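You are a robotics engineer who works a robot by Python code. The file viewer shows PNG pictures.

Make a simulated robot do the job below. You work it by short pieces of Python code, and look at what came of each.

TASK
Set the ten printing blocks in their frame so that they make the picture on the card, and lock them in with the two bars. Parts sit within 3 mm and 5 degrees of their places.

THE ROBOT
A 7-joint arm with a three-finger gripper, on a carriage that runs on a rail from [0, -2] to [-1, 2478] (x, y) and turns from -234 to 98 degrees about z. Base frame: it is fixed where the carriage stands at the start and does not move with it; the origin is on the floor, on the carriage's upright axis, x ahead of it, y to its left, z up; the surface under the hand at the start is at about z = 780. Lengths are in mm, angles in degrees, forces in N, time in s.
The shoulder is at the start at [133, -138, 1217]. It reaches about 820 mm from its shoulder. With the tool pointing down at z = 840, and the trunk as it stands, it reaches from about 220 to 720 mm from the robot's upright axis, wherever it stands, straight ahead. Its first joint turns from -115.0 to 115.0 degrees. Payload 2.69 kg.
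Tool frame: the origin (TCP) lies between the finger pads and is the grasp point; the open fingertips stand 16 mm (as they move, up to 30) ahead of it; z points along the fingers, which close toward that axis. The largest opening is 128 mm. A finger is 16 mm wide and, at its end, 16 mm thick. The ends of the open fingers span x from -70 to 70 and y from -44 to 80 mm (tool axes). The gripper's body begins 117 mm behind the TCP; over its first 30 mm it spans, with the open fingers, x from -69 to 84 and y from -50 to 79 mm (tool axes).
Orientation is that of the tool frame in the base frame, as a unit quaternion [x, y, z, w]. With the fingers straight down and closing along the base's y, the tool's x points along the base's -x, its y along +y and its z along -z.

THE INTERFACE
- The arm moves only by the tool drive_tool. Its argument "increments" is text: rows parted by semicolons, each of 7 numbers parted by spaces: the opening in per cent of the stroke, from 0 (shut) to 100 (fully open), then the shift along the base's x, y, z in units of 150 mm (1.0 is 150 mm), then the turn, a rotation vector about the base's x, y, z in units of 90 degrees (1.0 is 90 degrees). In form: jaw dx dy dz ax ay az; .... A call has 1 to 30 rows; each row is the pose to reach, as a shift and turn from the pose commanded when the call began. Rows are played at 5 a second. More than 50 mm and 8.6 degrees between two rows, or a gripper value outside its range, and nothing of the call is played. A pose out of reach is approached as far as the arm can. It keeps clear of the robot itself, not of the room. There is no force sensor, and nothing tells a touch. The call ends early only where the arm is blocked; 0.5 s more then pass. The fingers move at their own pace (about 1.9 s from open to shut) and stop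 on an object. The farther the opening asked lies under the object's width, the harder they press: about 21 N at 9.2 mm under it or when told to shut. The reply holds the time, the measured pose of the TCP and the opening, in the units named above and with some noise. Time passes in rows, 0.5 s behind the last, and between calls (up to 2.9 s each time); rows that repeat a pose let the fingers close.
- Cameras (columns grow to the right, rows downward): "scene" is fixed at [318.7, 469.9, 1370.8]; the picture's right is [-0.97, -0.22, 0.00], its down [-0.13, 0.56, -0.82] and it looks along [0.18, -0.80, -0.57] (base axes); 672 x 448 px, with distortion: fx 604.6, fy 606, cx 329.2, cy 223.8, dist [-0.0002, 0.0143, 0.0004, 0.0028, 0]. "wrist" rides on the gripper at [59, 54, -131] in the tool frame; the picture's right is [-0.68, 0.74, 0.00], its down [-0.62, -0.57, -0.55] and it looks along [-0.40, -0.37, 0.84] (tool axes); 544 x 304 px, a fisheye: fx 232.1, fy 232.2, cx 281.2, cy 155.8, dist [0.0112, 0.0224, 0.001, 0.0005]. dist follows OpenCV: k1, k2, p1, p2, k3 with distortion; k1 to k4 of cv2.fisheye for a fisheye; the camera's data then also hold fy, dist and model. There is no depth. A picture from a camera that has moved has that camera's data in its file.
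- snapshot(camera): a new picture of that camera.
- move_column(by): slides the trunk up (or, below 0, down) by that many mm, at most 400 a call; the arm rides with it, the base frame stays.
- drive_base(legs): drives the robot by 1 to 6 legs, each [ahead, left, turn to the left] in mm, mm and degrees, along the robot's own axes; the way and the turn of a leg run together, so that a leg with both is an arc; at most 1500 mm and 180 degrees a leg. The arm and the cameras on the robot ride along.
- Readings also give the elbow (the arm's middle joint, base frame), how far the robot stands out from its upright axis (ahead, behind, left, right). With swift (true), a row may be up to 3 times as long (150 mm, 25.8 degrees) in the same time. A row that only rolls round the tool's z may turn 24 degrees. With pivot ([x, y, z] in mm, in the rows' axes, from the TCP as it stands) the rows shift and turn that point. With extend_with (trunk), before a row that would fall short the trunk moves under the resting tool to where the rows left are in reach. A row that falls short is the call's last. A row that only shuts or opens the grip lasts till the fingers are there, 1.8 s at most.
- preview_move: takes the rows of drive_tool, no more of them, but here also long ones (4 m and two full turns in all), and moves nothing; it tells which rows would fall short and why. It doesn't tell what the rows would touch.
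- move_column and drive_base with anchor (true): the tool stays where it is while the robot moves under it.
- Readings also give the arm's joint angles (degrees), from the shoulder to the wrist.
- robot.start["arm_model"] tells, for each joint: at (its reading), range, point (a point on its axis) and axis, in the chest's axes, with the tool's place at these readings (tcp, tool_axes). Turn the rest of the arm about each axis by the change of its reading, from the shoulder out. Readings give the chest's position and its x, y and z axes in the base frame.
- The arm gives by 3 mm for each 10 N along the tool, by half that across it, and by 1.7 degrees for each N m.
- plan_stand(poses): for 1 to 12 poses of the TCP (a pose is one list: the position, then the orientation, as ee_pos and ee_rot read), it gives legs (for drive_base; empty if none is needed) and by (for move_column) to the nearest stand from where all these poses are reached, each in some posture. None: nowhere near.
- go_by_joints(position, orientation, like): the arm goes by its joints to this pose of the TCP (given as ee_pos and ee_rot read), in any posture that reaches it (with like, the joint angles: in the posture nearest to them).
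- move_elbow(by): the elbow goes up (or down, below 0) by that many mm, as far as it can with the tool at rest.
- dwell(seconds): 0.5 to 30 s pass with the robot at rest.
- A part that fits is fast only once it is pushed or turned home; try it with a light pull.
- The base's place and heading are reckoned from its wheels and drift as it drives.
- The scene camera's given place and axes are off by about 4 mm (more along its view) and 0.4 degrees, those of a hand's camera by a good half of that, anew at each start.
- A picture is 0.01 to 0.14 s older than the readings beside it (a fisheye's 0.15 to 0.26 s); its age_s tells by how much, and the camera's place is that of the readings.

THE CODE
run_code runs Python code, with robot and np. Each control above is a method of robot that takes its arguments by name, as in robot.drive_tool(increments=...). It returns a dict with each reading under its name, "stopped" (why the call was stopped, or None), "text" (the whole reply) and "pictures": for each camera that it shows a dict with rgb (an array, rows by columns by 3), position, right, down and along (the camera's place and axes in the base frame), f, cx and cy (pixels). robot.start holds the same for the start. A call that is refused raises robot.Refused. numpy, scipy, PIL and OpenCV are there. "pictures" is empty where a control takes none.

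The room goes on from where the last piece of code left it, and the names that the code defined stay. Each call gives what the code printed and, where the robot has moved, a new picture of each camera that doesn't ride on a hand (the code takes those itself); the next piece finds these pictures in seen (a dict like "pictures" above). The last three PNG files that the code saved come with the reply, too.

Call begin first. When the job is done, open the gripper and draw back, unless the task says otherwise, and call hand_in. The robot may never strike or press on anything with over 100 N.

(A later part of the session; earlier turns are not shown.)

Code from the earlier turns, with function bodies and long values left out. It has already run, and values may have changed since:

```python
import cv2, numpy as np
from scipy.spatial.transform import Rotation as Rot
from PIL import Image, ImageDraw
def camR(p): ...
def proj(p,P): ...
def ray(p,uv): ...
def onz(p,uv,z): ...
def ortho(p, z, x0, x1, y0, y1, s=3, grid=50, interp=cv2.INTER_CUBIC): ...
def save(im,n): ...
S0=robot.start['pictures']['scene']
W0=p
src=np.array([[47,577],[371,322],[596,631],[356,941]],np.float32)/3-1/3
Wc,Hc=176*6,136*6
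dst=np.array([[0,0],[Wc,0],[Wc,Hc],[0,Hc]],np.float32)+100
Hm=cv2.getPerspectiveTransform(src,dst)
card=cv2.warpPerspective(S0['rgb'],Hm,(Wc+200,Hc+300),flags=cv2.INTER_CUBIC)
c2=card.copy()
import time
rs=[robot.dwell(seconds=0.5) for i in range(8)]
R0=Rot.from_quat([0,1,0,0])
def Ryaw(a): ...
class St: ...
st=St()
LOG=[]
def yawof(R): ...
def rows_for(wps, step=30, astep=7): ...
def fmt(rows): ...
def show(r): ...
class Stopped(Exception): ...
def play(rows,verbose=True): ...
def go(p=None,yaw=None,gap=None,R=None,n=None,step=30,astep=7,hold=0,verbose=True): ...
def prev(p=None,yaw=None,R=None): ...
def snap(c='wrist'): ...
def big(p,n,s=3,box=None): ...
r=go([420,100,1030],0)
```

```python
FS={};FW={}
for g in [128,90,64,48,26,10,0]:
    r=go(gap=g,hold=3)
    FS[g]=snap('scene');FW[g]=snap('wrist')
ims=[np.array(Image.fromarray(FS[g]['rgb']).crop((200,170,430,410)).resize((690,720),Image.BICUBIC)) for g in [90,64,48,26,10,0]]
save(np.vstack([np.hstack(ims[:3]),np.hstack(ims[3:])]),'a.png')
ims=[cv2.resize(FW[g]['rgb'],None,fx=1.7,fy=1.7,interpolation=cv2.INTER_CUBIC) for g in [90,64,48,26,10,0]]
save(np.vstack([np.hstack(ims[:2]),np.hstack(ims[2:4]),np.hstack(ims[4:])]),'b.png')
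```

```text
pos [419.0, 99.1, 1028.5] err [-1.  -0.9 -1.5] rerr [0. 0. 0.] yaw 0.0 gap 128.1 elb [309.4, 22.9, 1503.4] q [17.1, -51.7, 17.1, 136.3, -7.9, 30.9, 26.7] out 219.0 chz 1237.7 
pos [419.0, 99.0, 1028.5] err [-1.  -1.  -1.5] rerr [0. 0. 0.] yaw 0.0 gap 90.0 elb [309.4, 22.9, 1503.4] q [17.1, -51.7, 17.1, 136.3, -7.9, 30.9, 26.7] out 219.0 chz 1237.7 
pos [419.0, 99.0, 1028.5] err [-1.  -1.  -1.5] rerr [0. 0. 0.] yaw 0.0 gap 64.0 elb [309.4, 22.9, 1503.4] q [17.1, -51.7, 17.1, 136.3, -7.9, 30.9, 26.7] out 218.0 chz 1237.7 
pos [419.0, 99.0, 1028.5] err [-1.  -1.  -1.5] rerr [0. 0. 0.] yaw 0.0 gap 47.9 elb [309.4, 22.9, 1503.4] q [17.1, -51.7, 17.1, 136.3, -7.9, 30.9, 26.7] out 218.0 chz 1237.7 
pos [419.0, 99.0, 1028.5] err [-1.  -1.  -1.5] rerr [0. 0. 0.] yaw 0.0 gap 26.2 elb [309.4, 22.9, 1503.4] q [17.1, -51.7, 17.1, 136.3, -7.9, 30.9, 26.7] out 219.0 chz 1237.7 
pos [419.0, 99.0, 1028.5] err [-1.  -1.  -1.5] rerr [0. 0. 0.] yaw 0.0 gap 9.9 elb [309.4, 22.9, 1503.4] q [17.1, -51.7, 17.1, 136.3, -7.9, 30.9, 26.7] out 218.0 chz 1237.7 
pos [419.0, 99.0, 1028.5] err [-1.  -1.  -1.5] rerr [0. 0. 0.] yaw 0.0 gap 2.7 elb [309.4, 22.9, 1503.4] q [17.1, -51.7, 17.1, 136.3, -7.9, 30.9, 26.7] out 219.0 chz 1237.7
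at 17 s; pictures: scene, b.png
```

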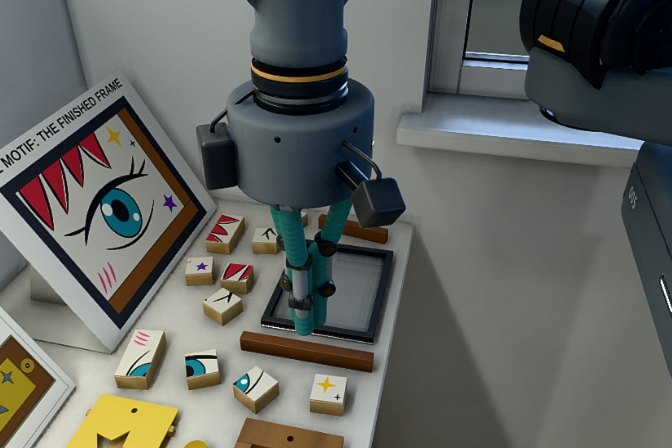

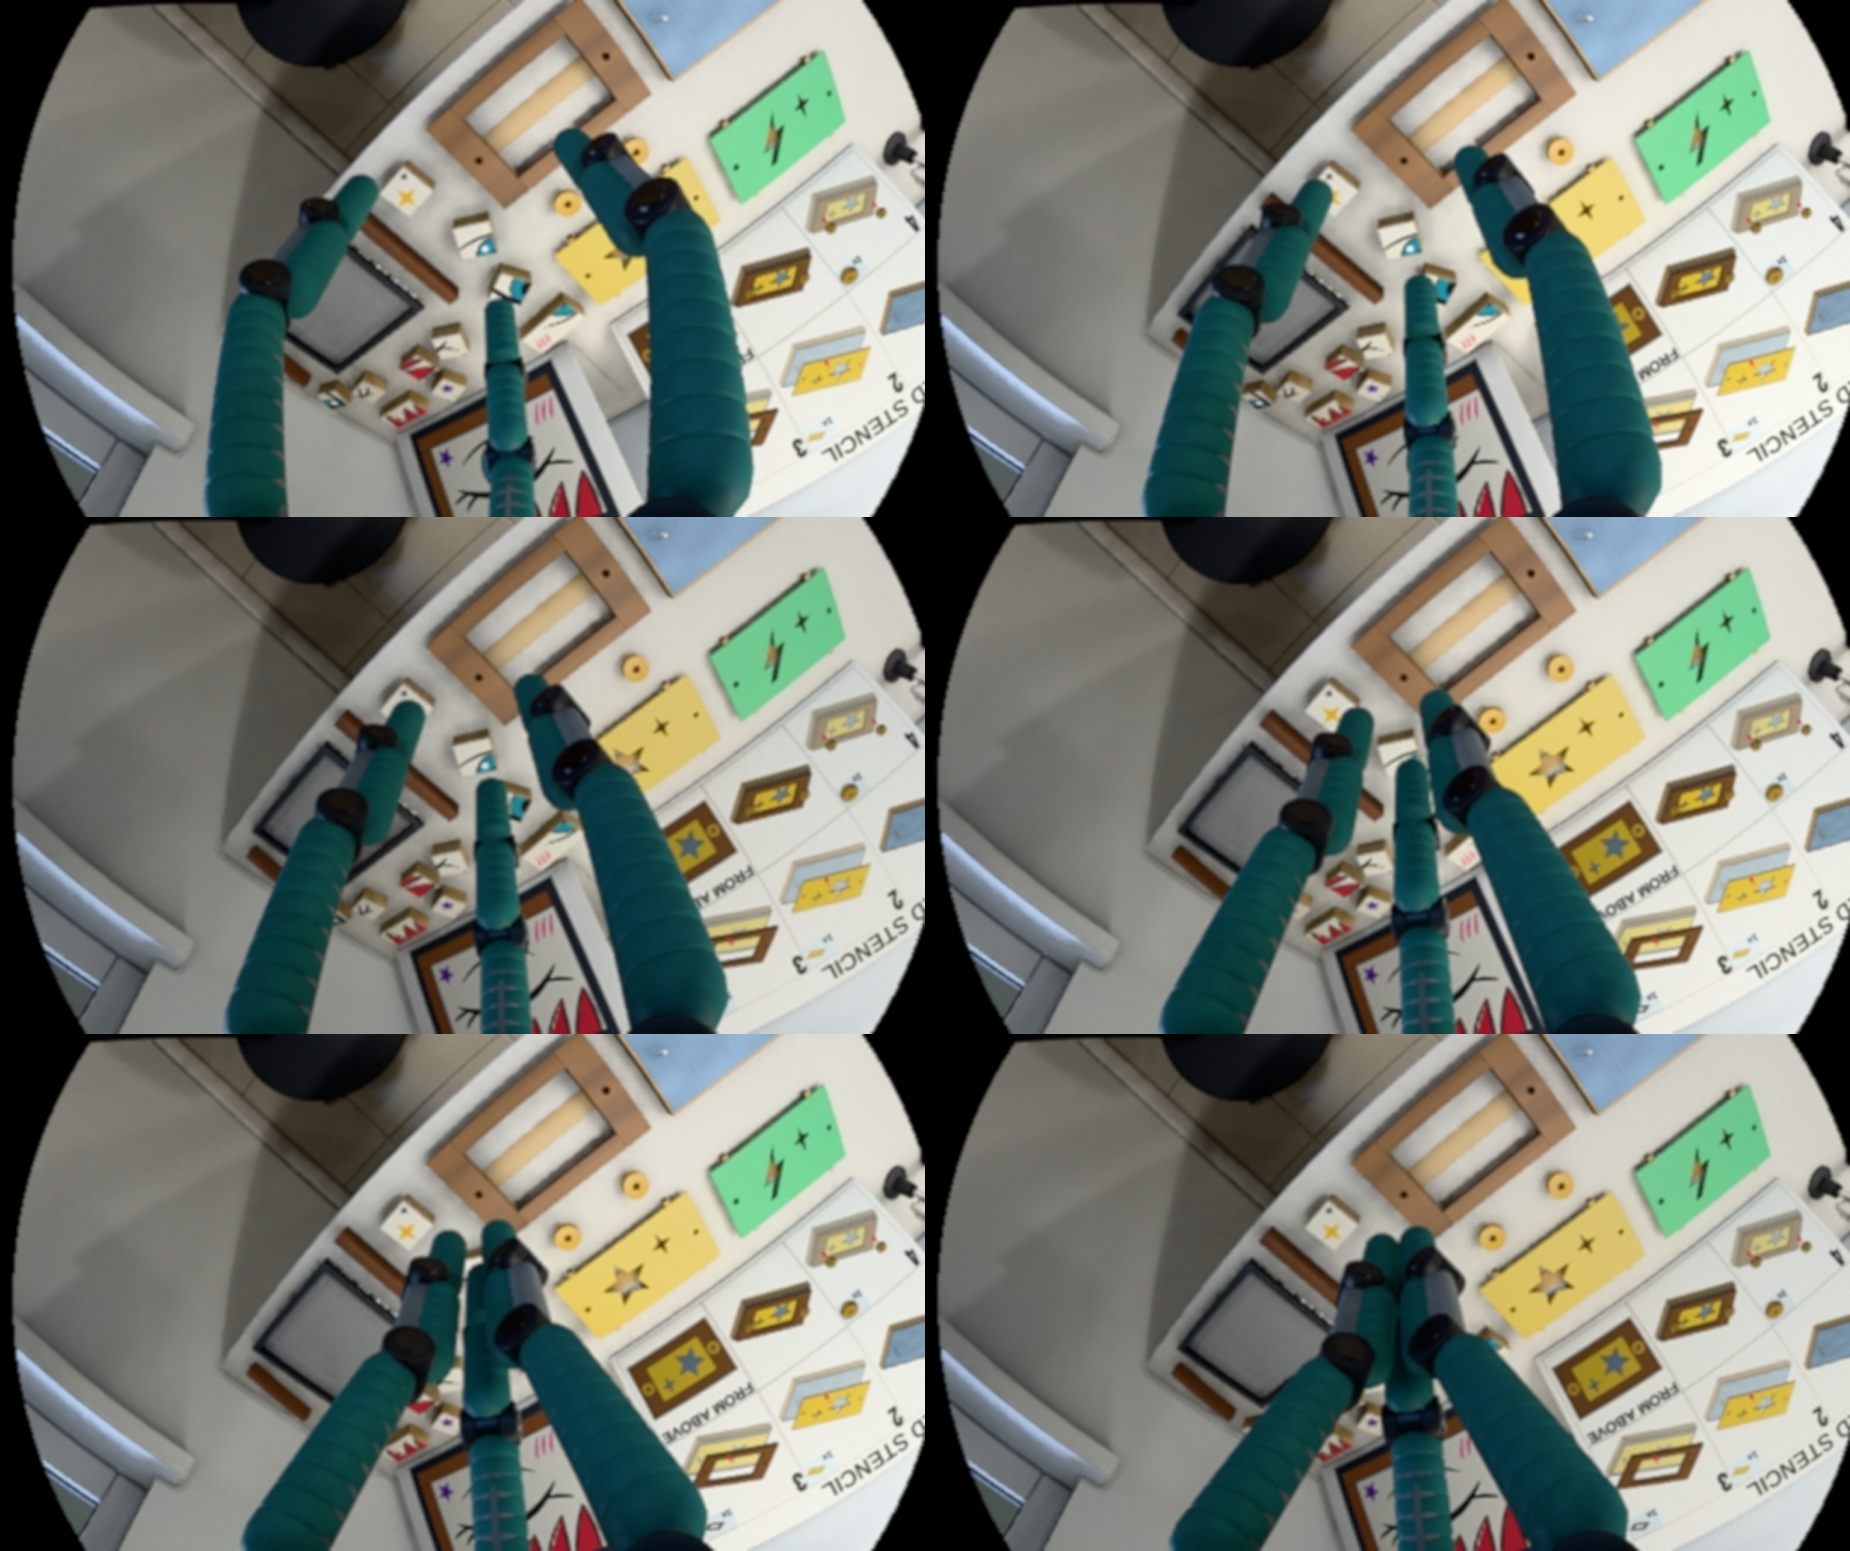

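View /workdir/runs/start0/a.png

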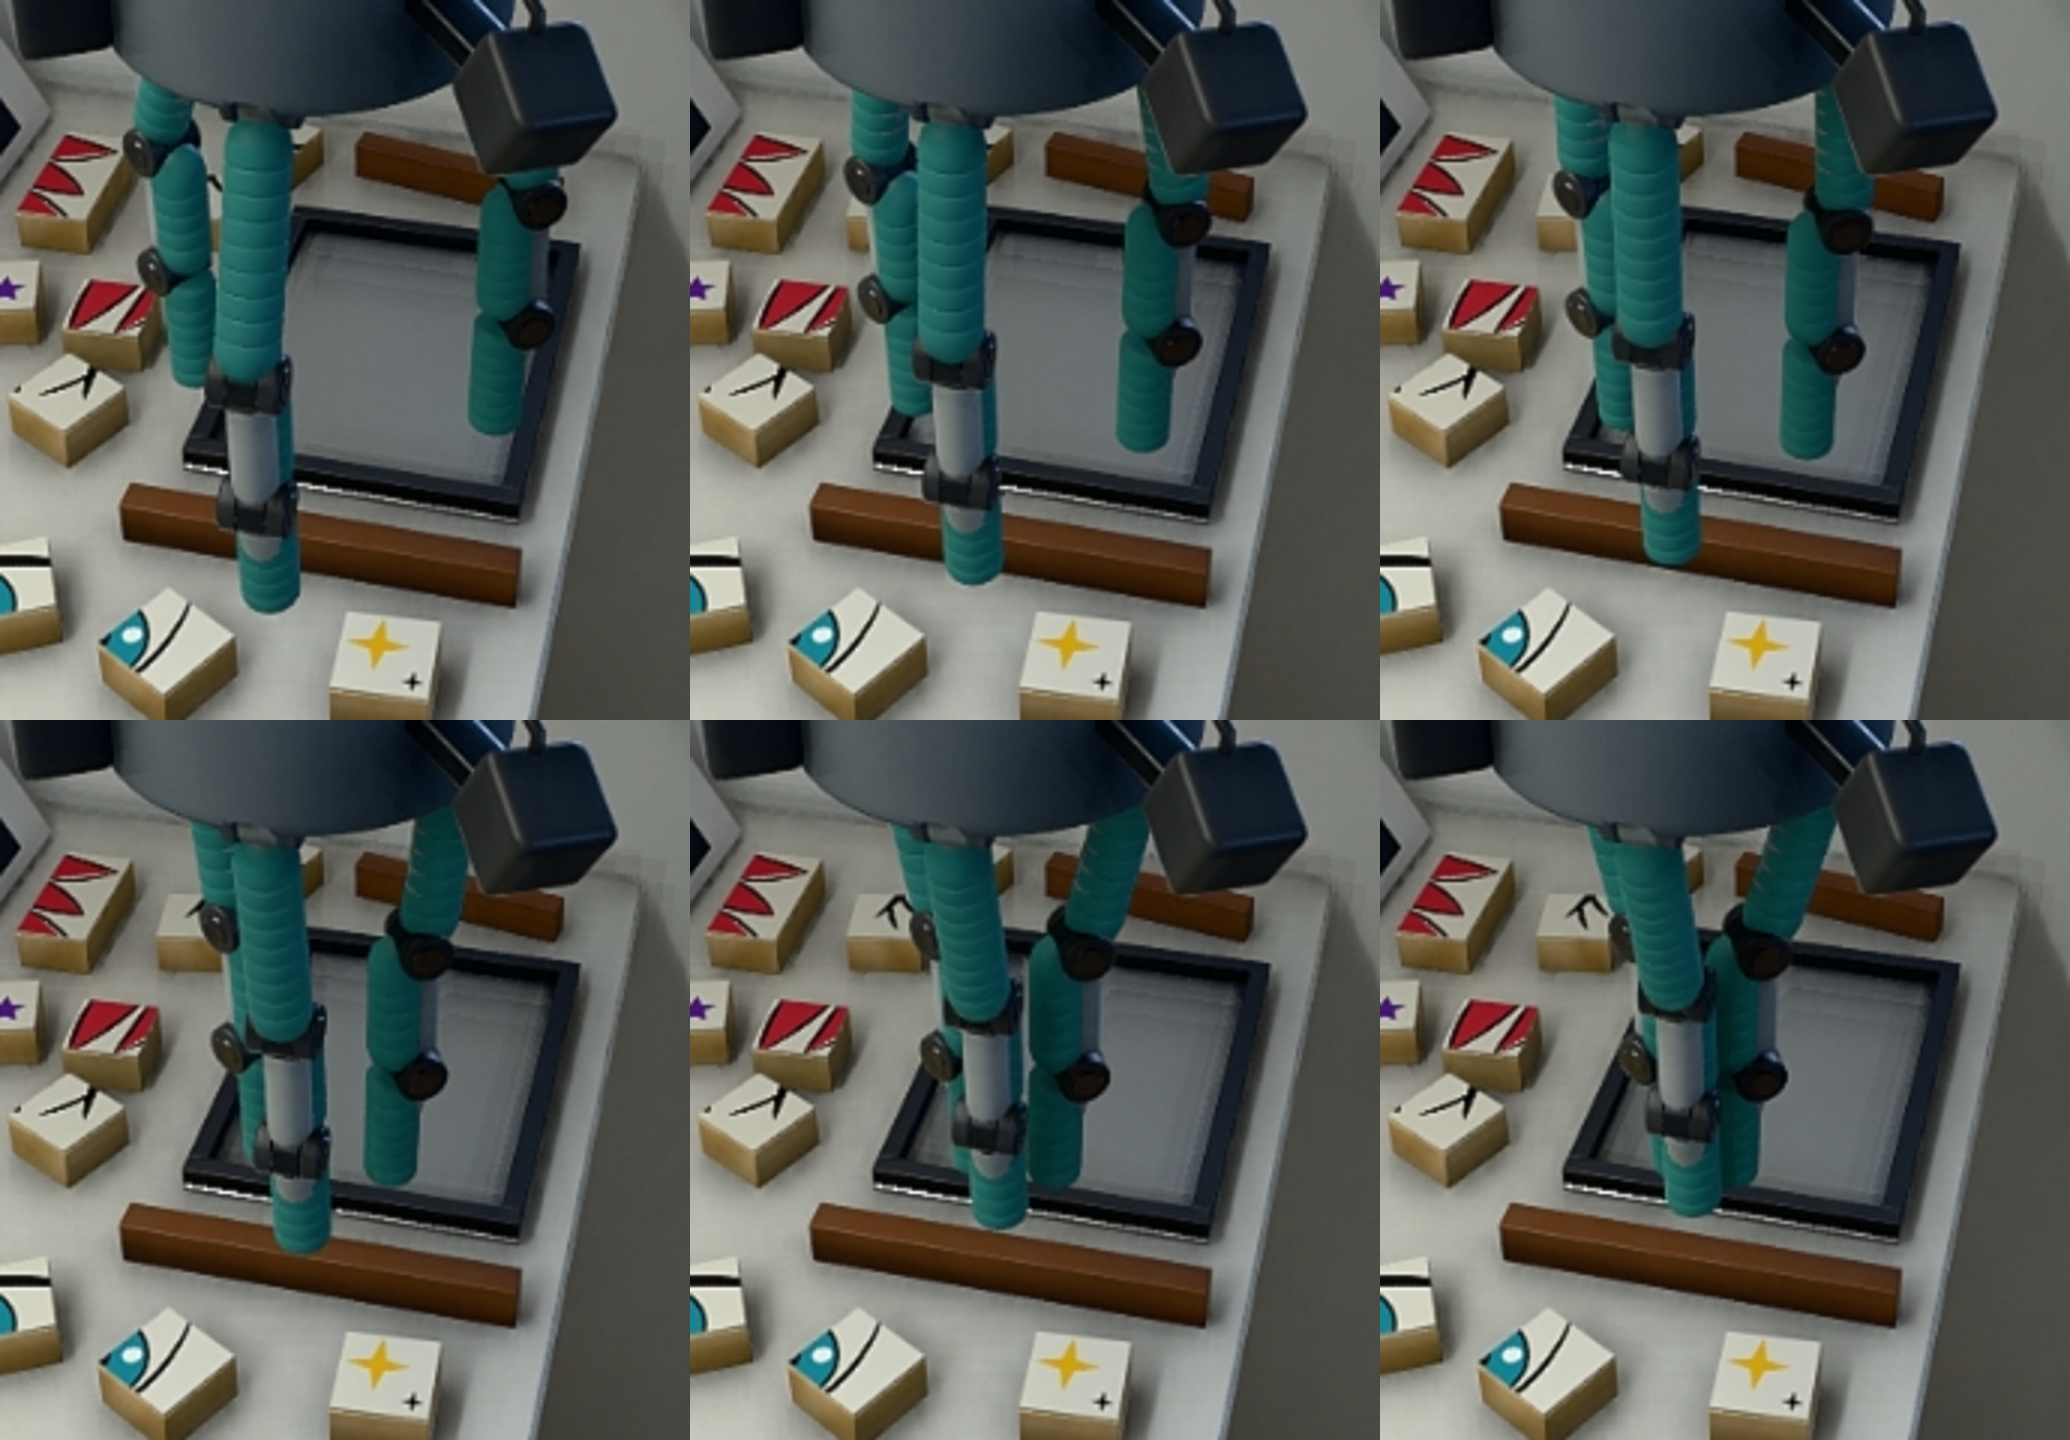

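```python
def tri(obs):
    A=np.zeros((3,3));b=np.zeros(3);L=[]
    for p,uv in obs:
        v=ray(p,uv)[0];M=np.eye(3)-np.outer(v,v);A+=M;b+=M@p['position'];L.append((M,p['position']))
    X=np.linalg.solve(A,b); return np.round(X,1),[round(float(np.linalg.norm(M@(X-o))),1) for M,o in L]
u3=lambda x,y:(x/3-1/3,y/3-1/3)
print('sill front top corner',tri([(S0,u3(1195,378)),(W0,u3(822,350))]))
print('table corner',tri([(S0,u3(1240,675)),(W0,u3(752,238))]))
print('window reveal corner',tri([(S0,u3(1265,338)),(W0,u3(683,402))]))
print('card inner top-left',tri([(S0,u3(47,577)),(W0,u3(1548,548))]))
print('card inner bottom right',tri([(S0,u3(596,631)),(W0,u3(1135,517))]))
print('card star',tri([(S0,u3(508,610)),(W0,u3(1212,535))]))
print('card bottom right',tri([(S0,u3(650,620)),(W0,u3(1075,528))]))
print('yellow star',onz(S0,u3(980,1155),804))
print('E highlight',tri([(S0,u3(869,641)),(W0,u3(1001,417))]))
print('I highlight',tri([(S0,u3(732,1145)),(W0,u3(1363,61))]))
```

```text
sill front top corner (array([ 399.8, -356.3,  972.1]), [3.1, 3.1])
table corner (array([ 366.4, -398.7,  769. ]), [2.6, 2.6])
window reveal corner (array([ 373.8, -416.3,  970.7]), [0.2, 0.2])
card inner top-left (array([835.9, -58.1, 977.3]), [0.6, 0.6])
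card inner bottom right (array([ 730. , -321.2,  795.4]), [1.0, 1.0])
card star (array([ 756.5, -274.8,  835.8]), [0.4, 0.4])
card bottom right (array([ 720.1, -370.9,  773.6]), [0.1, 0.1])
yellow star [[429.08399081   4.13172279 804.        ]]
E highlight (array([ 577.2, -353.8,  790.5]), [0.7, 0.7])
I highlight (array([526.8,  15.7, 795.6]), [2.5, 2.5])
at 17 s; pictures: none, as the robot has not moved
```

```python
r=go([480,-100,1030],0,gap=128)
r=robot.move_column(by=-120); st.last=r; st.p=st.p+[0,0,-120]; show(r); print(r['text'])
for P,y in [([480,-100,880],0),([680,-280,820],0),([680,-280,820],90),([680,0,820],-90),([400,-200,820],0),([400,-200,820],180),([400,-200,820],-120)]:
    print(P,y,prev(P,y))
```

```text
pos [479.1, -100.7, 1030.0] err [-0.9 -0.7  0. ] rerr [0.1 0.  0. ] yaw 0.0 gap 127.4 elb [328.0, -100.9, 1489.4] q [38.4, -37.5, 22.9, 125.2, -9.3, 37.0, -10.6] out 219.0 chz 1237.9 
pos [480.3, -100.5, 910.3] err [ 0.3 -0.5  0.3] rerr [0. 0. 0.] yaw 0.0 gap 127.4 elb [325.8, -99.6, 1372.4] q [39.0, -38.5, 23.2, 125.0, -9.5, 36.8, -9.9] out 219.0 chz 1119.0 
time_s: 21.4
ee_pos: [480.3, -100.5, 910.3]
ee_rot: [0.0, 1.0, 0.0, 0.0]
finger_gap: 127.4
joint angles: [39.0, -38.5, 23.2, 125.0, -9.5, 36.8, -9.9]
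elbow: [325.8, -99.6, 1372.4]
trunk travel left (down, up): [-734.0, 256.0]
robot x, y, heading: [-1.6, -1.3, 0.0]
stands out: [560.0, 219.0, 2687.0, 219.0]
chest position: [0.3, 0.5, 1119.0]
chest axes: [[1.0, 0.0, 0.0], [0.0, 1.0, 0.0], [0.0, 0.0, 1.0]]
[480, -100, 880] 0 every row is in reach
[680, -280, 820] 0 every row is in reach
[680, -280, 820] 90 every row is in reach
[680, 0, 820] -90 every row is in reach
[400, -200, 820] 0 every row is in reach
[400, -200, 820] 180 would fall short: row 11, 12 (row 11: joint 7 at its end (1 is at the shoulder); short by 4.0 mm and 4.0 degrees; another posture of the arm reaches the last pose; with extend_with the robot looks for a place from which the rows are in reach)
[400, -200, 820] -120 every row is in reach
at 21 s; pictures: scene
```

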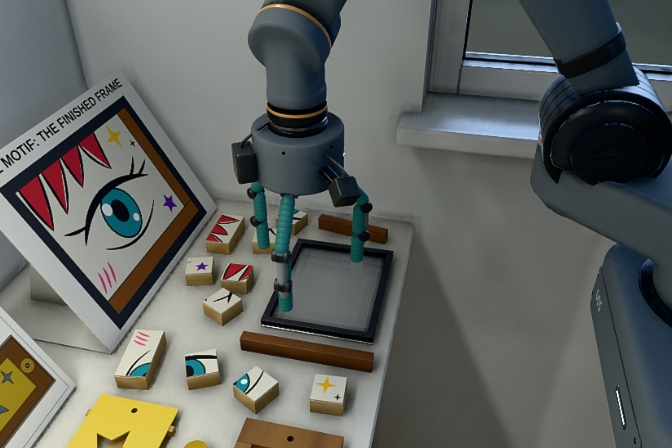

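```python
CAL=[]
def shot(P,yaw=None,R=None,gap=None):
    go(P,yaw,R=R,gap=gap,hold=2,verbose=False); st.last=robot.dwell(seconds=0.5); show(st.last)
    w=snap('wrist'); s=snap('scene'); w['scene']=s; return w
for P,y in [([480,-20,860],0),([600,-20,860],0),([600,-150,860],0),([600,-260,860],0),([480,-230,860],0),([480,-200,860],90),([600,-200,860],90),([560,-30,860],90),([560,-30,860],-90),([600,-200,860],-90),([480,-200,860],-90),([480,-200,860],-180),([590,-200,860],-180),([560,-30,860],-150)]:
    CAL.append(shot(P,y) if abs(y-yawof(st.R))<170 or y==-180 or y==-150 else (go(yaw=0,verbose=False),shot(P,y))[1])
ims=[c['rgb'] for c in CAL]+[np.zeros_like(CAL[0]['rgb'])]
save(np.vstack([np.hstack(ims[i:i+3]) for i in range(0,15,3)]),'a.png')
```

```text
pos [479.8, -20.8, 859.5] err [-0.2 -0.8 -0.5] rerr [0. 0. 0.] yaw 0.0 gap 127.4 elb [373.0, -44.9, 1347.3] q [31.1, -42.8, 31.3, 128.9, -5.9, 23.0, 6.0] out 219.0 chz 1119.0 
pos [600.9, -21.0, 859.7] err [ 0.9 -1.  -0.3] rerr [0. 0. 0.] yaw 0.0 gap 127.4 elb [430.2, -41.0, 1298.7] q [24.2, -30.2, 44.4, 97.1, -11.6, 44.7, -5.5] out 219.0 chz 1119.0 
pos [599.0, -150.9, 859.6] err [-1.  -0.9 -0.4] rerr [0. 0. 0.] yaw 0.0 gap 127.4 elb [420.2, -118.8, 1289.5] q [32.6, -23.3, 46.5, 92.3, -12.6, 47.9, -21.8] out 218.0 chz 1119.0 
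pos [598.9, -261.4, 858.3] err [-1.1 -1.4 -1.7] rerr [0. 0. 0.] yaw 0.0 gap 127.4 elb [417.0, -187.1, 1266.9] q [37.6, -15.8, 52.4, 79.1, -15.1, 56.7, -36.9] out 321.0 chz 1119.0 
pos [479.7, -229.9, 860.8] err [-0.3  0.1  0.8] rerr [0. 0. 0.] yaw 0.0 gap 127.4 elb [348.8, -180.0, 1330.6] q [46.1, -25.2, 35.4, 117.3, -8.1, 31.6, -28.9] out 290.0 chz 1117.0 
pos [479.6, -200.8, 859.9] err [-0.4 -0.8 -0.1] rerr [ 0.   0.2 -0.1] yaw 89.9 gap 127.4 elb [345.8, -169.0, 1331.8] q [51.8, -38.1, 35.4, 117.3, -7.9, 31.8, -111.8] out 285.0 chz 1117.0 
pos [599.4, -200.4, 860.3] err [-0.6 -0.4  0.3] rerr [ 0.   0.  -0.2] yaw 89.8 gap 127.4 elb [412.7, -156.5, 1277.9] q [40.5, -27.2, 49.3, 85.1, -14.1, 53.2, -117.1] out 285.0 chz 1117.1 
pos [558.9, -30.5, 859.8] err [-1.1 -0.5 -0.2] rerr [ 0.   0.  -0.2] yaw 89.8 gap 127.4 elb [399.0, -54.8, 1312.9] q [34.5, -43.3, 40.5, 104.8, -10.4, 40.2, -91.3] out 218.0 chz 1115.2 
pos [558.9, -30.6, 859.7] err [-1.1 -0.6 -0.3] rerr [ 0.1  0.1 -0. ] yaw -90.0 gap 127.4 elb [412.4, -41.2, 1319.4] q [20.5, -24.3, 38.0, 111.2, -8.9, 35.8, 84.3] out 218.0 chz 1117.4 
pos [599.0, -199.8, 860.1] err [-1.   0.2  0.1] rerr [ 0.1  0.1 -0. ] yaw -90.0 gap 127.4 elb [420.0, -147.9, 1282.8] q [30.2, -13.3, 47.7, 88.7, -13.3, 51.0, 59.5] out 281.0 chz 1117.4 
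pos [479.4, -201.0, 859.7] err [-0.6 -1.  -0.3] rerr [ 0.1  0.1 -0. ] yaw -90.0 gap 127.4 elb [357.9, -157.6, 1336.0] q [36.2, -15.6, 33.1, 123.0, -6.9, 27.8, 62.2] out 282.0 chz 1117.4 
pos [480.3, -200.3, 860.7] err [ 0.3 -0.3  0.7] rerr [ 0.   0.  -0.1] yaw 179.9 gap 127.4 elb [367.7, -145.5, 1340.2] q [26.4, -1.2, 32.8, 124.2, -6.9, 26.6, 148.4] out 289.0 chz 1119.3 
pos [589.5, -200.4, 859.8] err [-0.5 -0.4 -0.2] rerr [ 0.   0.  -0.1] yaw 179.9 gap 127.4 elb [424.3, -134.3, 1292.4] q [21.9, -1.7, 45.9, 93.4, -12.5, 47.5, 147.5] out 289.0 chz 1119.3 
pos [559.2, -31.0, 860.4] err [-0.8 -1.   0.4] rerr [ 0.3 -0.2  0. ] yaw -150.0 gap 127.4 elb [413.7, -32.1, 1324.6] q [10.9, -10.3, 37.1, 113.9, -8.2, 33.4, 140.7] out 219.0 chz 1119.3
at 57 s; pictures: scene, a.png
```

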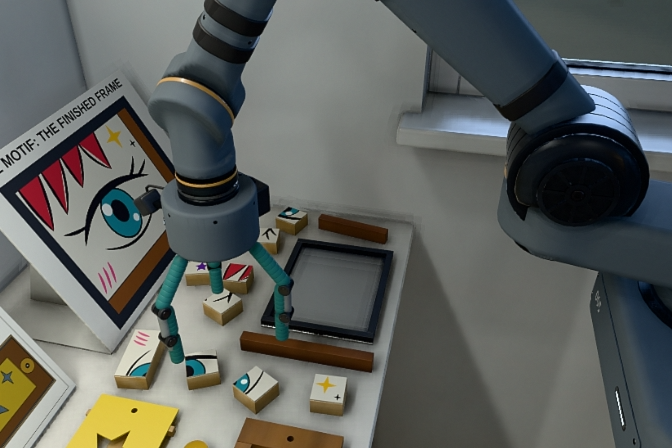

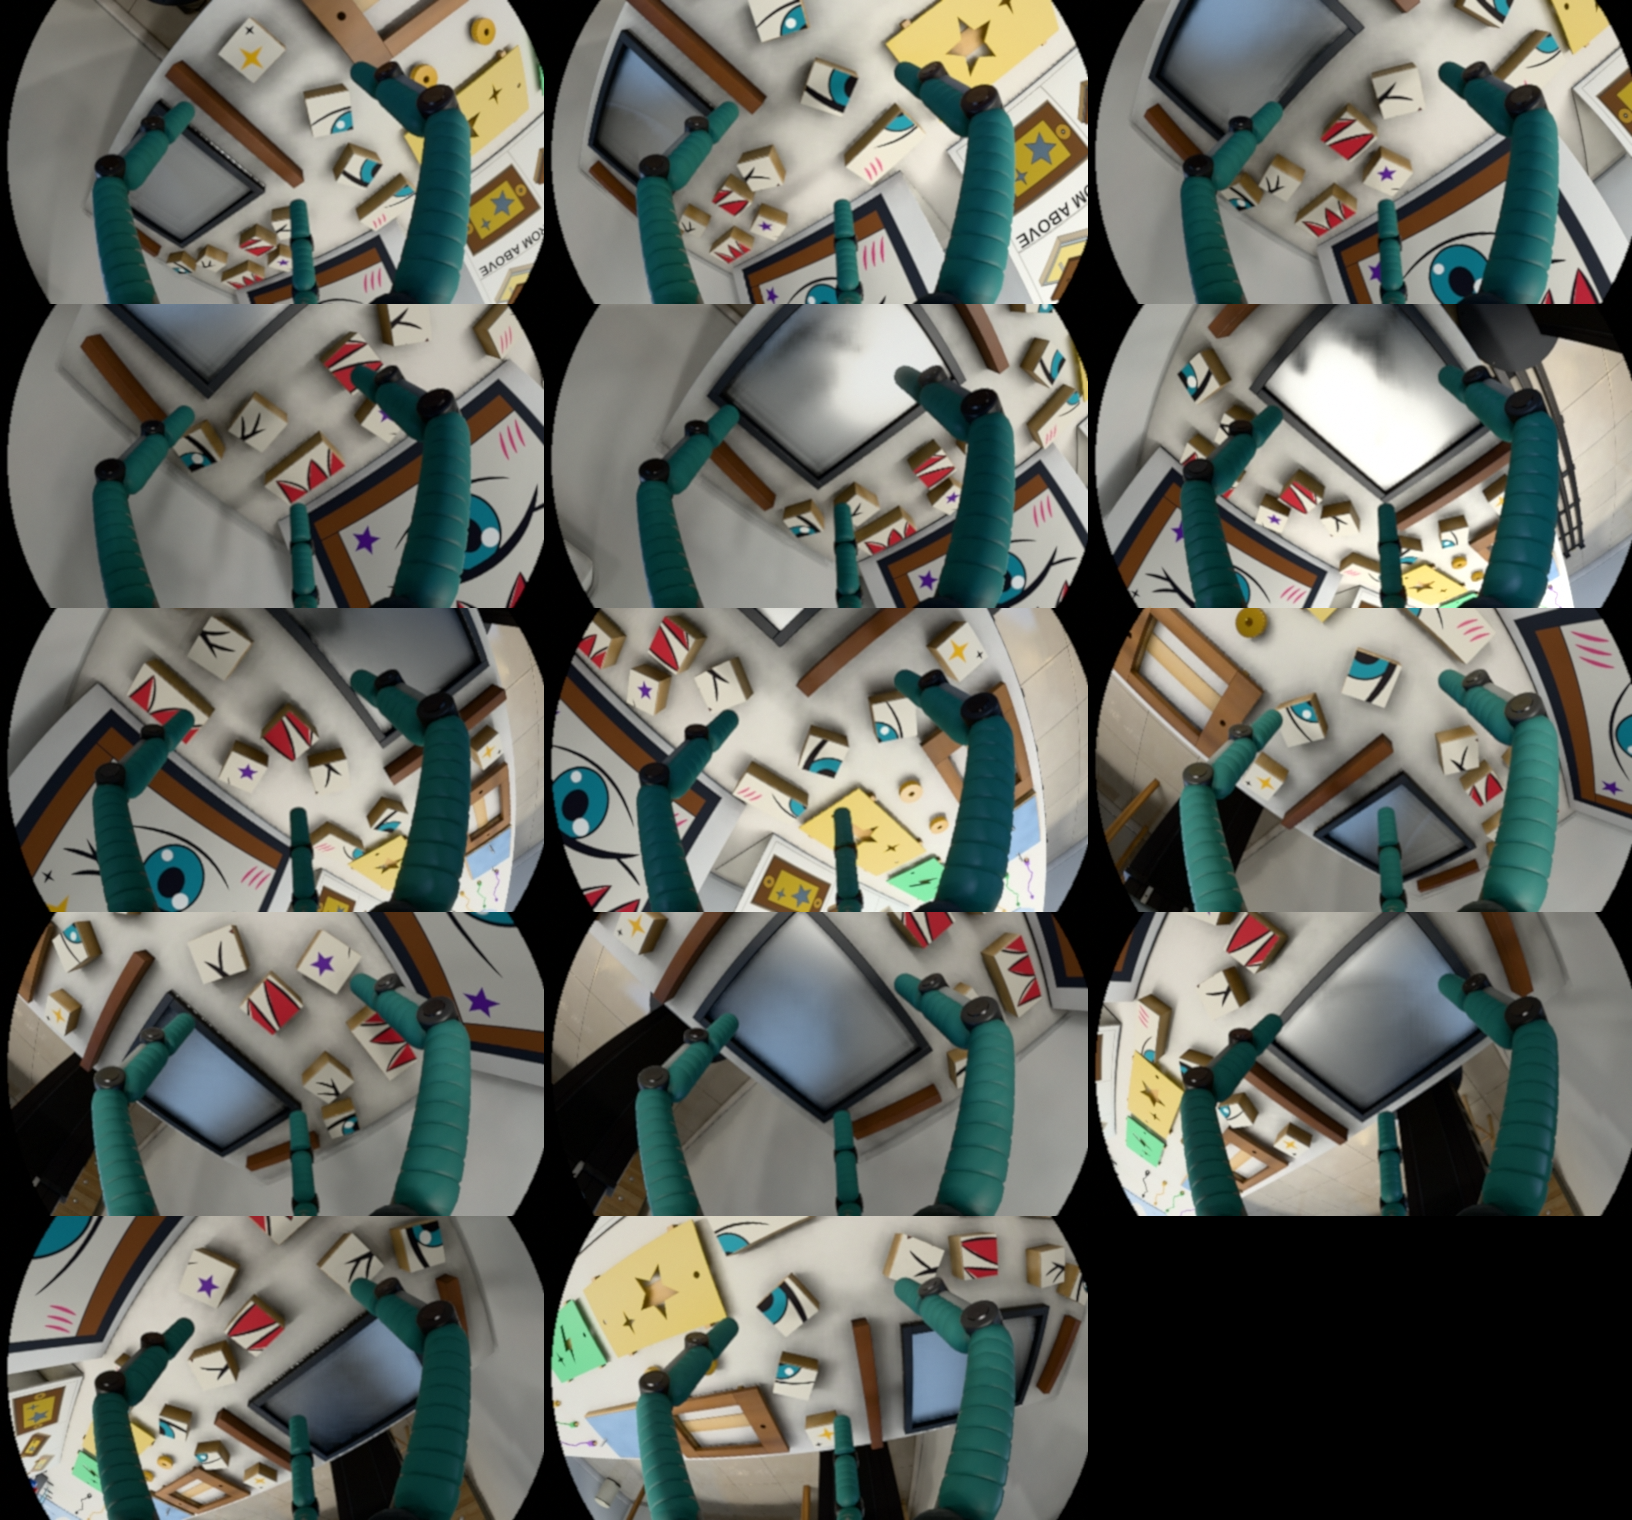

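```python
ims=[ortho(CAL[i],797,370,720,-400,70,2) for i in [0,1,2,3,6,8,9,12]]
save(np.vstack([np.hstack(ims[0:2]),np.hstack(ims[2:4])]),'a.png')
save(np.vstack([np.hstack(ims[4:6]),np.hstack(ims[6:8])]),'b.png')
```

```text
at 57 s; pictures: a.png, b.png
```

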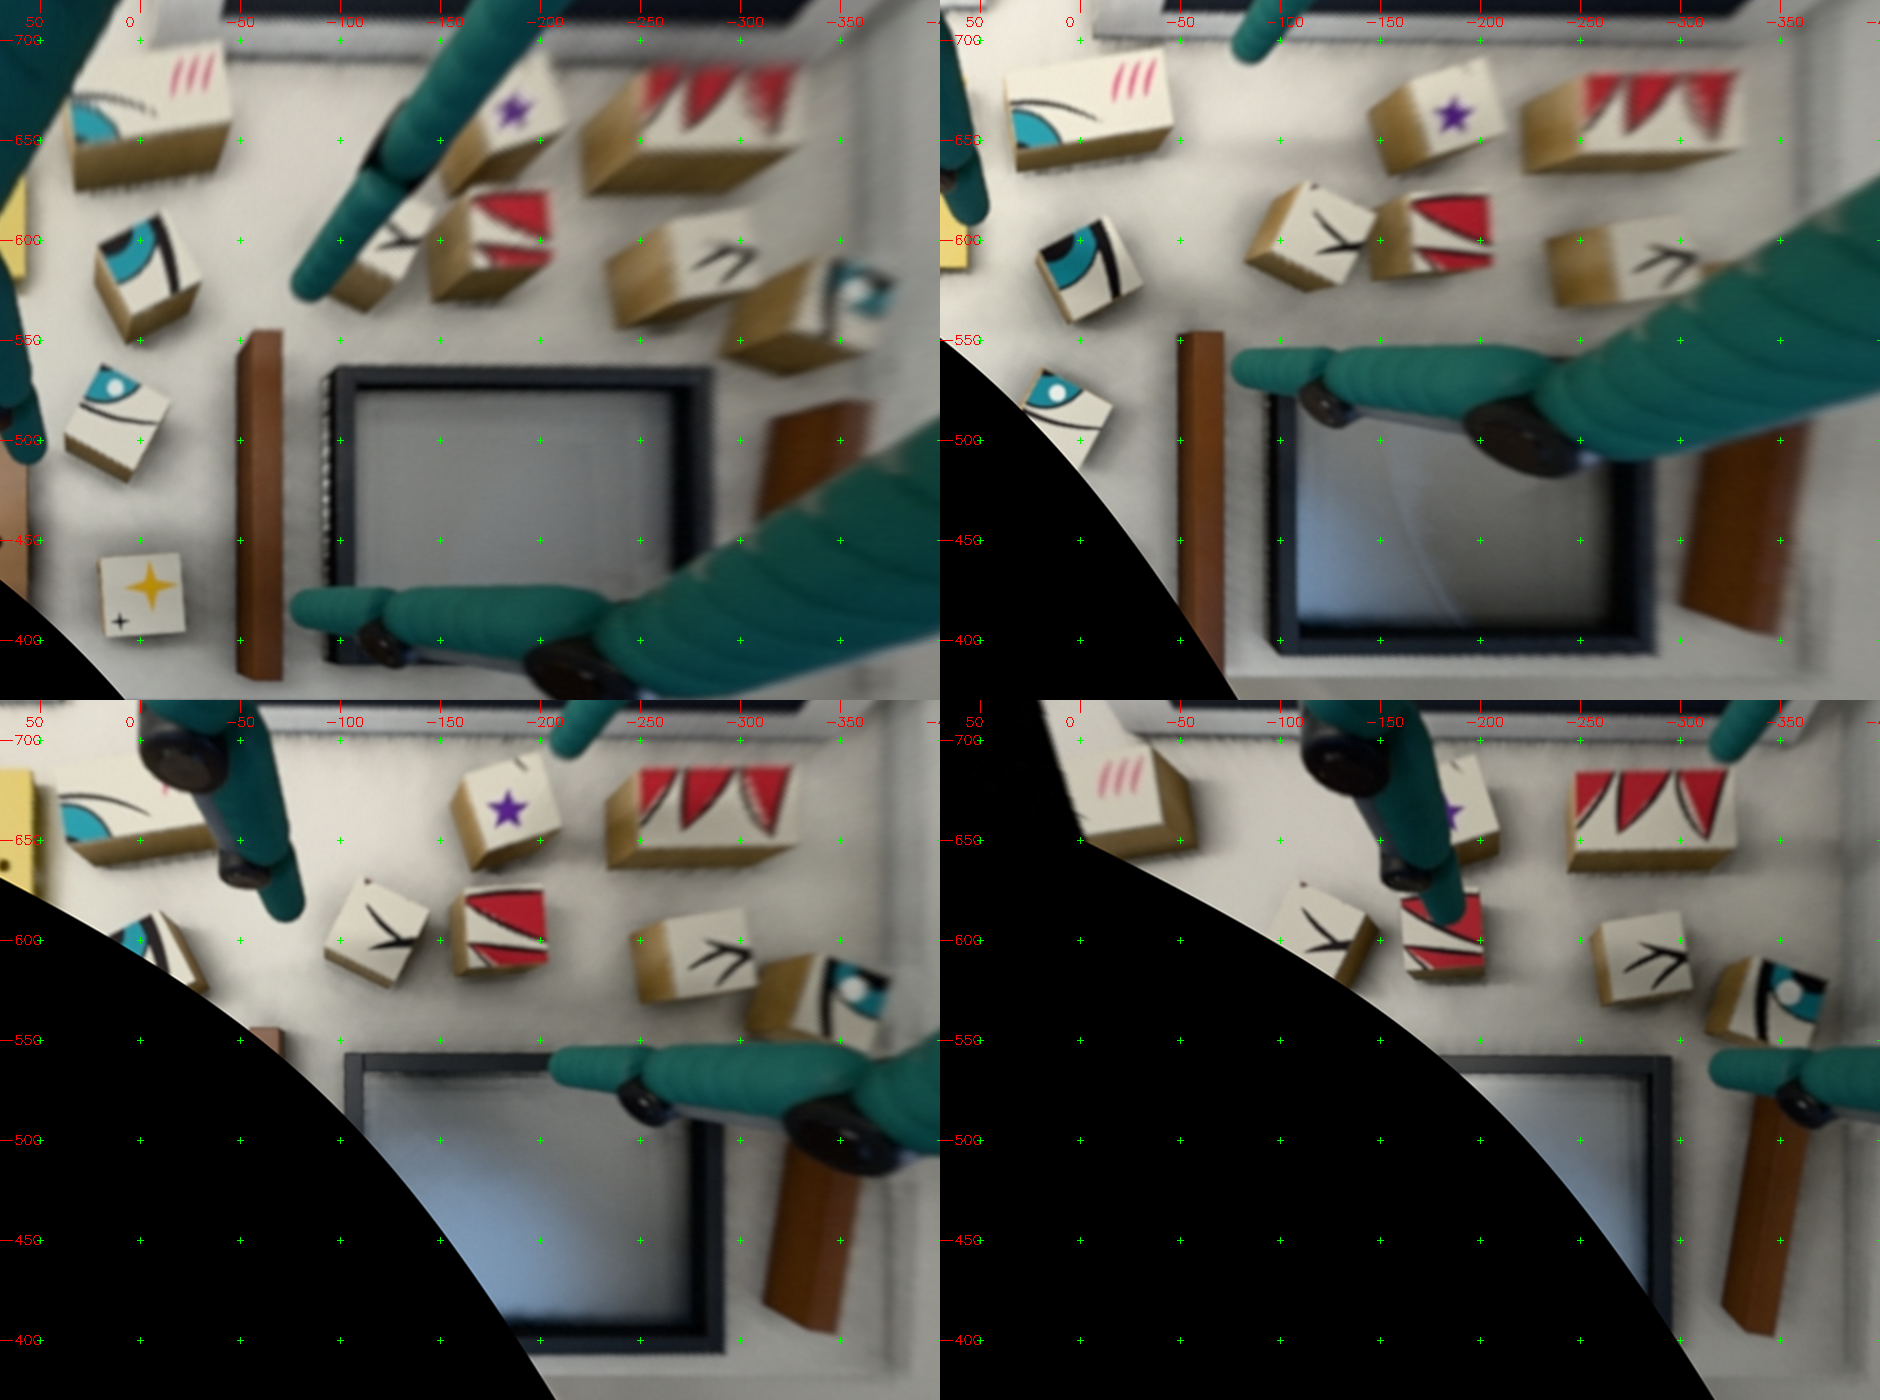

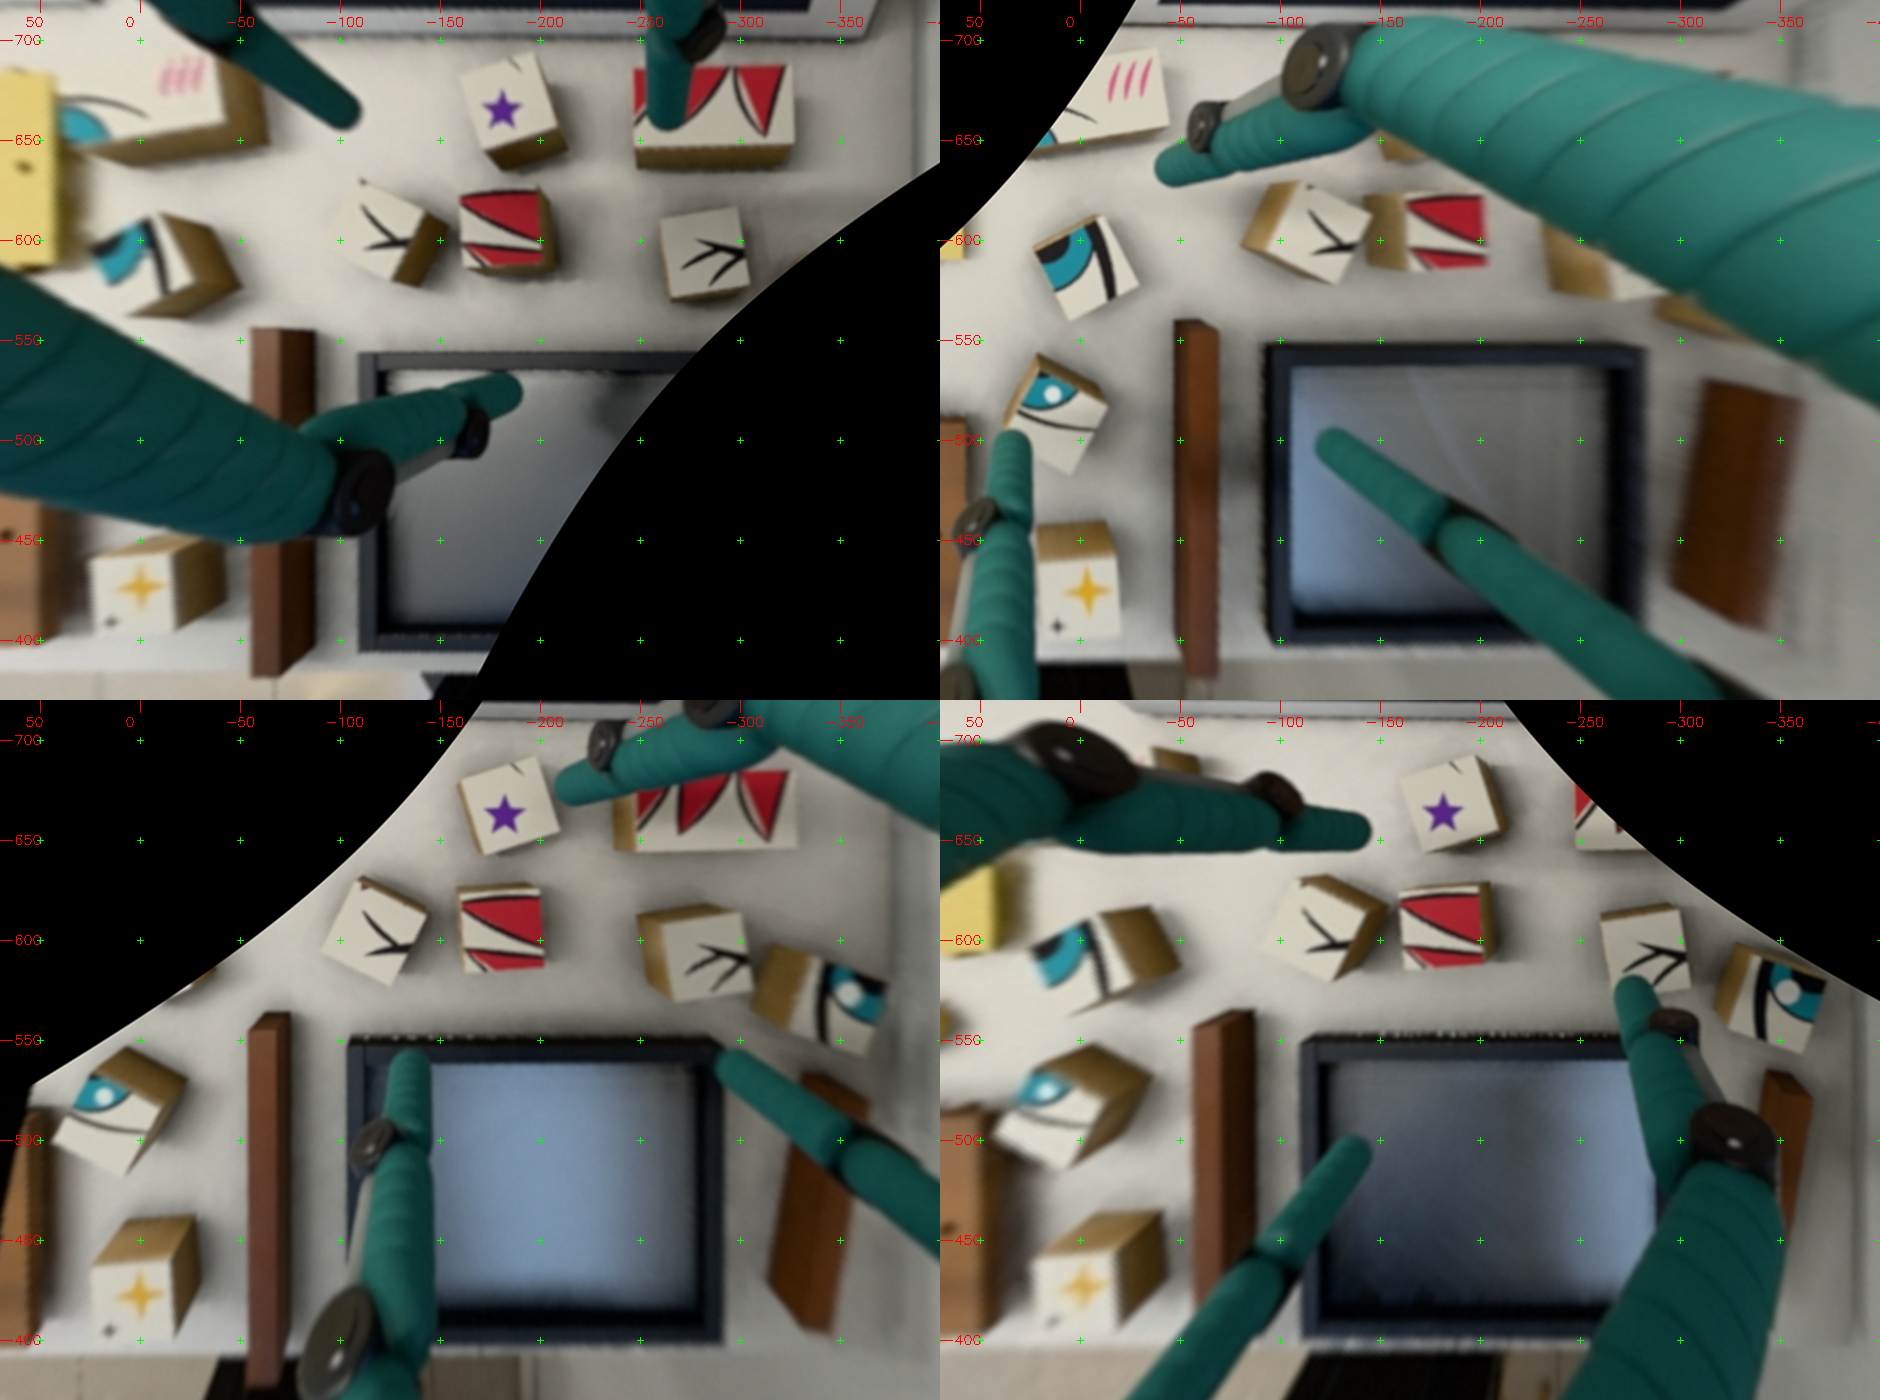

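```python
from scipy.optimize import least_squares
from scipy.ndimage import map_coordinates, gaussian_filter
CELL={'A':(0,0,1),'B':(0,1,2),'C':(0,3,1),'D':(1,0,1),'E':(1,1,1),'F':(1,2,1),'G':(1,3,1),'H':(2,0,2),'I':(2,2,1),'J':(2,3,1)}
POSE={'A':(605,-181,-86),'B':(665,-286,1),'C':(423,-1,-87),'D':(604,-118,-30),'E':(567,-348,72),'F':(586,-3,-64),'G':(592,-283,-172),'H':(672,-2,-171),'I':(512,10,-30),'J':(667,-184,-72)}
TS=3 # px per mm in templates
TM={}
for k,(r_,c_,w_) in CELL.items():
    t=card[100+240*r_:100+240*(r_+1),100+240*c_:100+240*(c_+w_)].astype(np.float32)
    TM[k]=cv2.resize(t,None,fx=.5,fy=.5,interpolation=cv2.INTER_AREA)
def bgrid(k,margin=0,s=TS):
    w=CELL[k][2]*40
    u=20+margin-(np.arange(int((40+2*margin)*s))+.5)/s; v=w/2+margin-(np.arange(int((w+2*margin)*s))+.5)/s
    V,U=np.meshgrid(v,u); return U,V   # U: picture-up, V: picture-left
def b2w(pose,U,V,z):
    c,s=np.cos(np.radians(pose[2])),np.sin(np.radians(pose[2]))
    return np.stack([pose[0]+c*U-s*V,pose[1]+s*U+c*V,np.zeros_like(U)+z],-1)
def samp(img,uv):
    return np.stack([map_coordinates(img[...,c].astype(np.float32),[uv[...,1],uv[...,0]],order=1,mode='constant',cval=0) for c in range(img.shape[2])],-1)
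def patch(p,k,pose,z,margin=0,s=TS):
    U,V=bgrid(k,margin,s); uv=proj(p,b2w(pose,U,V,z)).astype(np.float32)
    return cv2.remap(p['rgb'],uv[...,0],uv[...,1],cv2.INTER_CUBIC)
def fitblock(p,k,pose,z,search=8,asearch=(0,),inset=2.0,blur=0.5,freez=False,mask=None):
    T=gaussian_filter(TM[k],(blur*TS,blur*TS,0)); n=int(inset*TS); Tc=np.ascontiguousarray(T[n:-n,n:-n])
    best=(-2,)
    if search:
        for da in asearch:
            ps=(pose[0],pose[1],pose[2]+da)
            I=patch(p,k,ps,z,search).astype(np.float32)
            m=cv2.matchTemplate(I,Tc,cv2.TM_CCOEFF_NORMED); _,mx,_,loc=cv2.minMaxLoc(m)
            if mx>best[0]:
                du=-(loc[1]-n-search*TS)/TS; dv=-(loc[0]-n-search*TS)/TS
                c=b2w(ps,np.array(du),np.array(dv),z); best=(mx,(c[0],c[1],ps[2]))
        pose=best[1]
    U,V=bgrid(k); U=U[n:-n:2,n:-n:2].ravel();V=V[n:-n:2,n:-n:2].ravel(); t=Tc[::2,::2].reshape(-1,3)
    if mask is not None:
        uv=proj(p,b2w(pose,U,V,z)); ok=samp(mask[...,None],uv)[...,0]>0.99
        if ok.sum()<100: return np.array(pose),z,0.
        U,V,t=U[ok],V[ok],t[ok]
    img=p['rgb'].astype(np.float32)
    def res(x,sc=False):
        I=samp(img,proj(p,b2w(x[:3],U,V,x[3] if freez else z)))
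        out=[];den=0
        for c in range(3):
            A=np.c_[t[:,c],t[:,c]*U/20,t[:,c]*V/20,np.ones(len(U))]
            co=np.linalg.lstsq(A,I[:,c],rcond=None)[0]; out.append(I[:,c]-A@co); den+=I[:,c].var()*len(U)
        out=np.concatenate(out)
        return out/np.sqrt(den+1e-6)*100
    x0=np.array(list(pose)+([z] if freez else []),float)
    s_=least_squares(lambda d:res(x0+d-1),np.ones(len(x0)),diff_step=0.1,max_nfev=25)
    x=x0+s_.x-1
    return x[:3],(x[3] if freez else z),float(np.sqrt(max(0,1-2*s_.cost/1e4)))
t0=time.time()
VIEWS=CAL+[S0]
OBS=[]
for i,p in enumerate(VIEWS):
    line=''
    for k in CELL:
        U,V=bgrid(k,0,0.2); uv=proj(p,b2w(POSE[k],U,V,800)); H_,W_=p['rgb'].shape[:2]
        if uv.min()<1 or uv[...,0].max()>W_-2 or uv[...,1].max()>H_-2: continue
        ps,_,sc=fitblock(p,k,POSE[k],800)
        if sc>0.85:
            OBS.append((i,k,ps,sc)); line+=' %s(%.1f %.1f %.1f|%.2f)'%(k,*ps,sc)
    print(i,line)
print(time.time()-t0)
```

```text
0  A(604.1 -182.5 -87.2|0.86) B(664.0 -286.8 2.5|0.91) C(423.4 -1.6 -86.0|0.97) D(629.1 -109.6 -36.7|0.89) E(566.6 -347.3 69.9|0.89) F(586.7 -4.4 -62.9|0.98) G(590.3 -282.7 -170.7|0.90) I(510.9 11.5 -28.5|0.98)
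1  A(603.5 -183.6 -86.1|0.89) B(662.8 -286.6 1.8|0.90) D(603.6 -119.4 -26.5|0.95) F(585.8 -5.1 -62.6|0.98) G(590.3 -282.9 -170.3|0.91) H(668.6 -4.3 -170.6|0.97) J(665.4 -186.4 -72.5|0.93)
2  A(605.7 -183.4 -85.9|0.94) B(665.2 -286.7 1.9|0.92) D(605.8 -118.3 -27.0|0.96) E(568.3 -347.7 71.0|0.95) G(592.4 -283.0 -170.4|0.97) J(668.2 -185.7 -71.6|0.97)
3  A(604.5 -182.5 -86.6|0.87) B(663.7 -286.4 1.7|0.96) E(567.0 -347.1 71.2|0.97) G(590.9 -282.5 -170.6|0.98) J(666.9 -183.0 -77.7|0.92)
4  A(604.9 -183.8 -86.0|0.92) B(664.3 -287.3 1.6|0.94) D(632.5 -102.4 -14.1|0.98) E(567.0 -347.8 71.0|0.95) F(587.8 -3.3 -62.9|0.97) G(590.8 -286.4 -183.9|0.88) H(670.7 -2.9 -171.0|0.92)
5  A(605.2 -185.2 -85.8|0.93) C(434.6 6.5 -108.3|0.88) D(605.3 -119.7 -26.6|0.94) E(569.0 -348.4 71.2|0.98) F(591.1 -5.4 -43.4|0.91) I(511.1 9.9 -28.6|0.93) J(667.6 -187.0 -71.7|0.92)
6  A(605.7 -183.4 -85.9|0.96) C(424.7 -1.0 -85.8|0.89) D(605.7 -118.3 -26.6|0.97) F(587.4 -4.1 -62.9|0.95) G(592.8 -282.1 -170.3|0.99) H(670.1 -3.2 -171.4|0.90) J(668.1 -185.4 -71.9|0.97)
7  A(608.3 -185.0 -86.0|0.95) C(426.1 -1.0 -85.9|0.97) D(608.3 -119.8 -26.6|0.96) F(590.2 -4.2 -63.0|0.98) H(673.9 -3.6 -170.7|0.95) I(514.1 11.9 -28.5|0.97) J(671.3 -187.6 -71.9|0.97)
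8  A(604.7 -180.9 -86.1|0.91) C(423.7 -0.1 -85.5|0.95) D(604.6 -117.3 -26.7|0.96) F(586.6 -3.0 -62.9|0.99) I(510.7 12.6 -28.0|0.86) J(665.9 -180.0 -84.1|0.95)
9  A(604.6 -182.5 -86.0|0.96) B(664.6 -285.8 2.1|0.93) C(422.3 1.2 -85.8|0.93) D(604.6 -117.2 -26.5|0.98) E(567.7 -346.3 71.5|0.95) G(591.7 -281.9 -170.5|0.96) I(510.1 14.3 -28.2|0.96) J(667.5 -184.7 -71.8|0.98)
10  B(665.7 -286.4 1.8|0.96)
11  A(607.2 -182.8 -86.0|0.97) C(425.6 0.2 -86.0|0.87) D(607.3 -117.3 -26.4|0.98) H(672.8 -0.7 -170.5|0.94) I(513.2 13.3 -28.2|0.94)
12  A(605.8 -184.0 -86.0|0.95) D(606.0 -118.4 -26.5|0.96) E(568.7 -347.3 71.4|0.98) F(588.3 -3.9 -62.7|0.95) I(512.9 11.0 -28.0|0.91) J(668.3 -185.7 -71.5|0.98)
13  A(606.4 -184.6 -86.0|0.96) C(419.7 -10.0 -108.4|0.88) F(588.5 -3.8 -62.8|0.99) G(593.4 -284.7 -170.5|0.96) I(512.4 12.0 -28.5|0.96)
14  A(607.1 -175.7 -86.2|0.92) B(665.5 -277.5 2.4|0.93) C(427.6 3.8 -85.6|0.97) D(607.4 -112.0 -26.4|0.96) E(569.2 -337.4 71.8|0.96) F(589.9 1.5 -63.4|0.99) G(593.5 -273.7 -170.3|0.97) H(672.9 2.3 -170.5|0.98) I(514.5 16.8 -28.3|0.99) J(668.9 -178.2 -71.9|0.96)
38.83961343765259
at 57 s; pictures: none, as the robot has not moved
```

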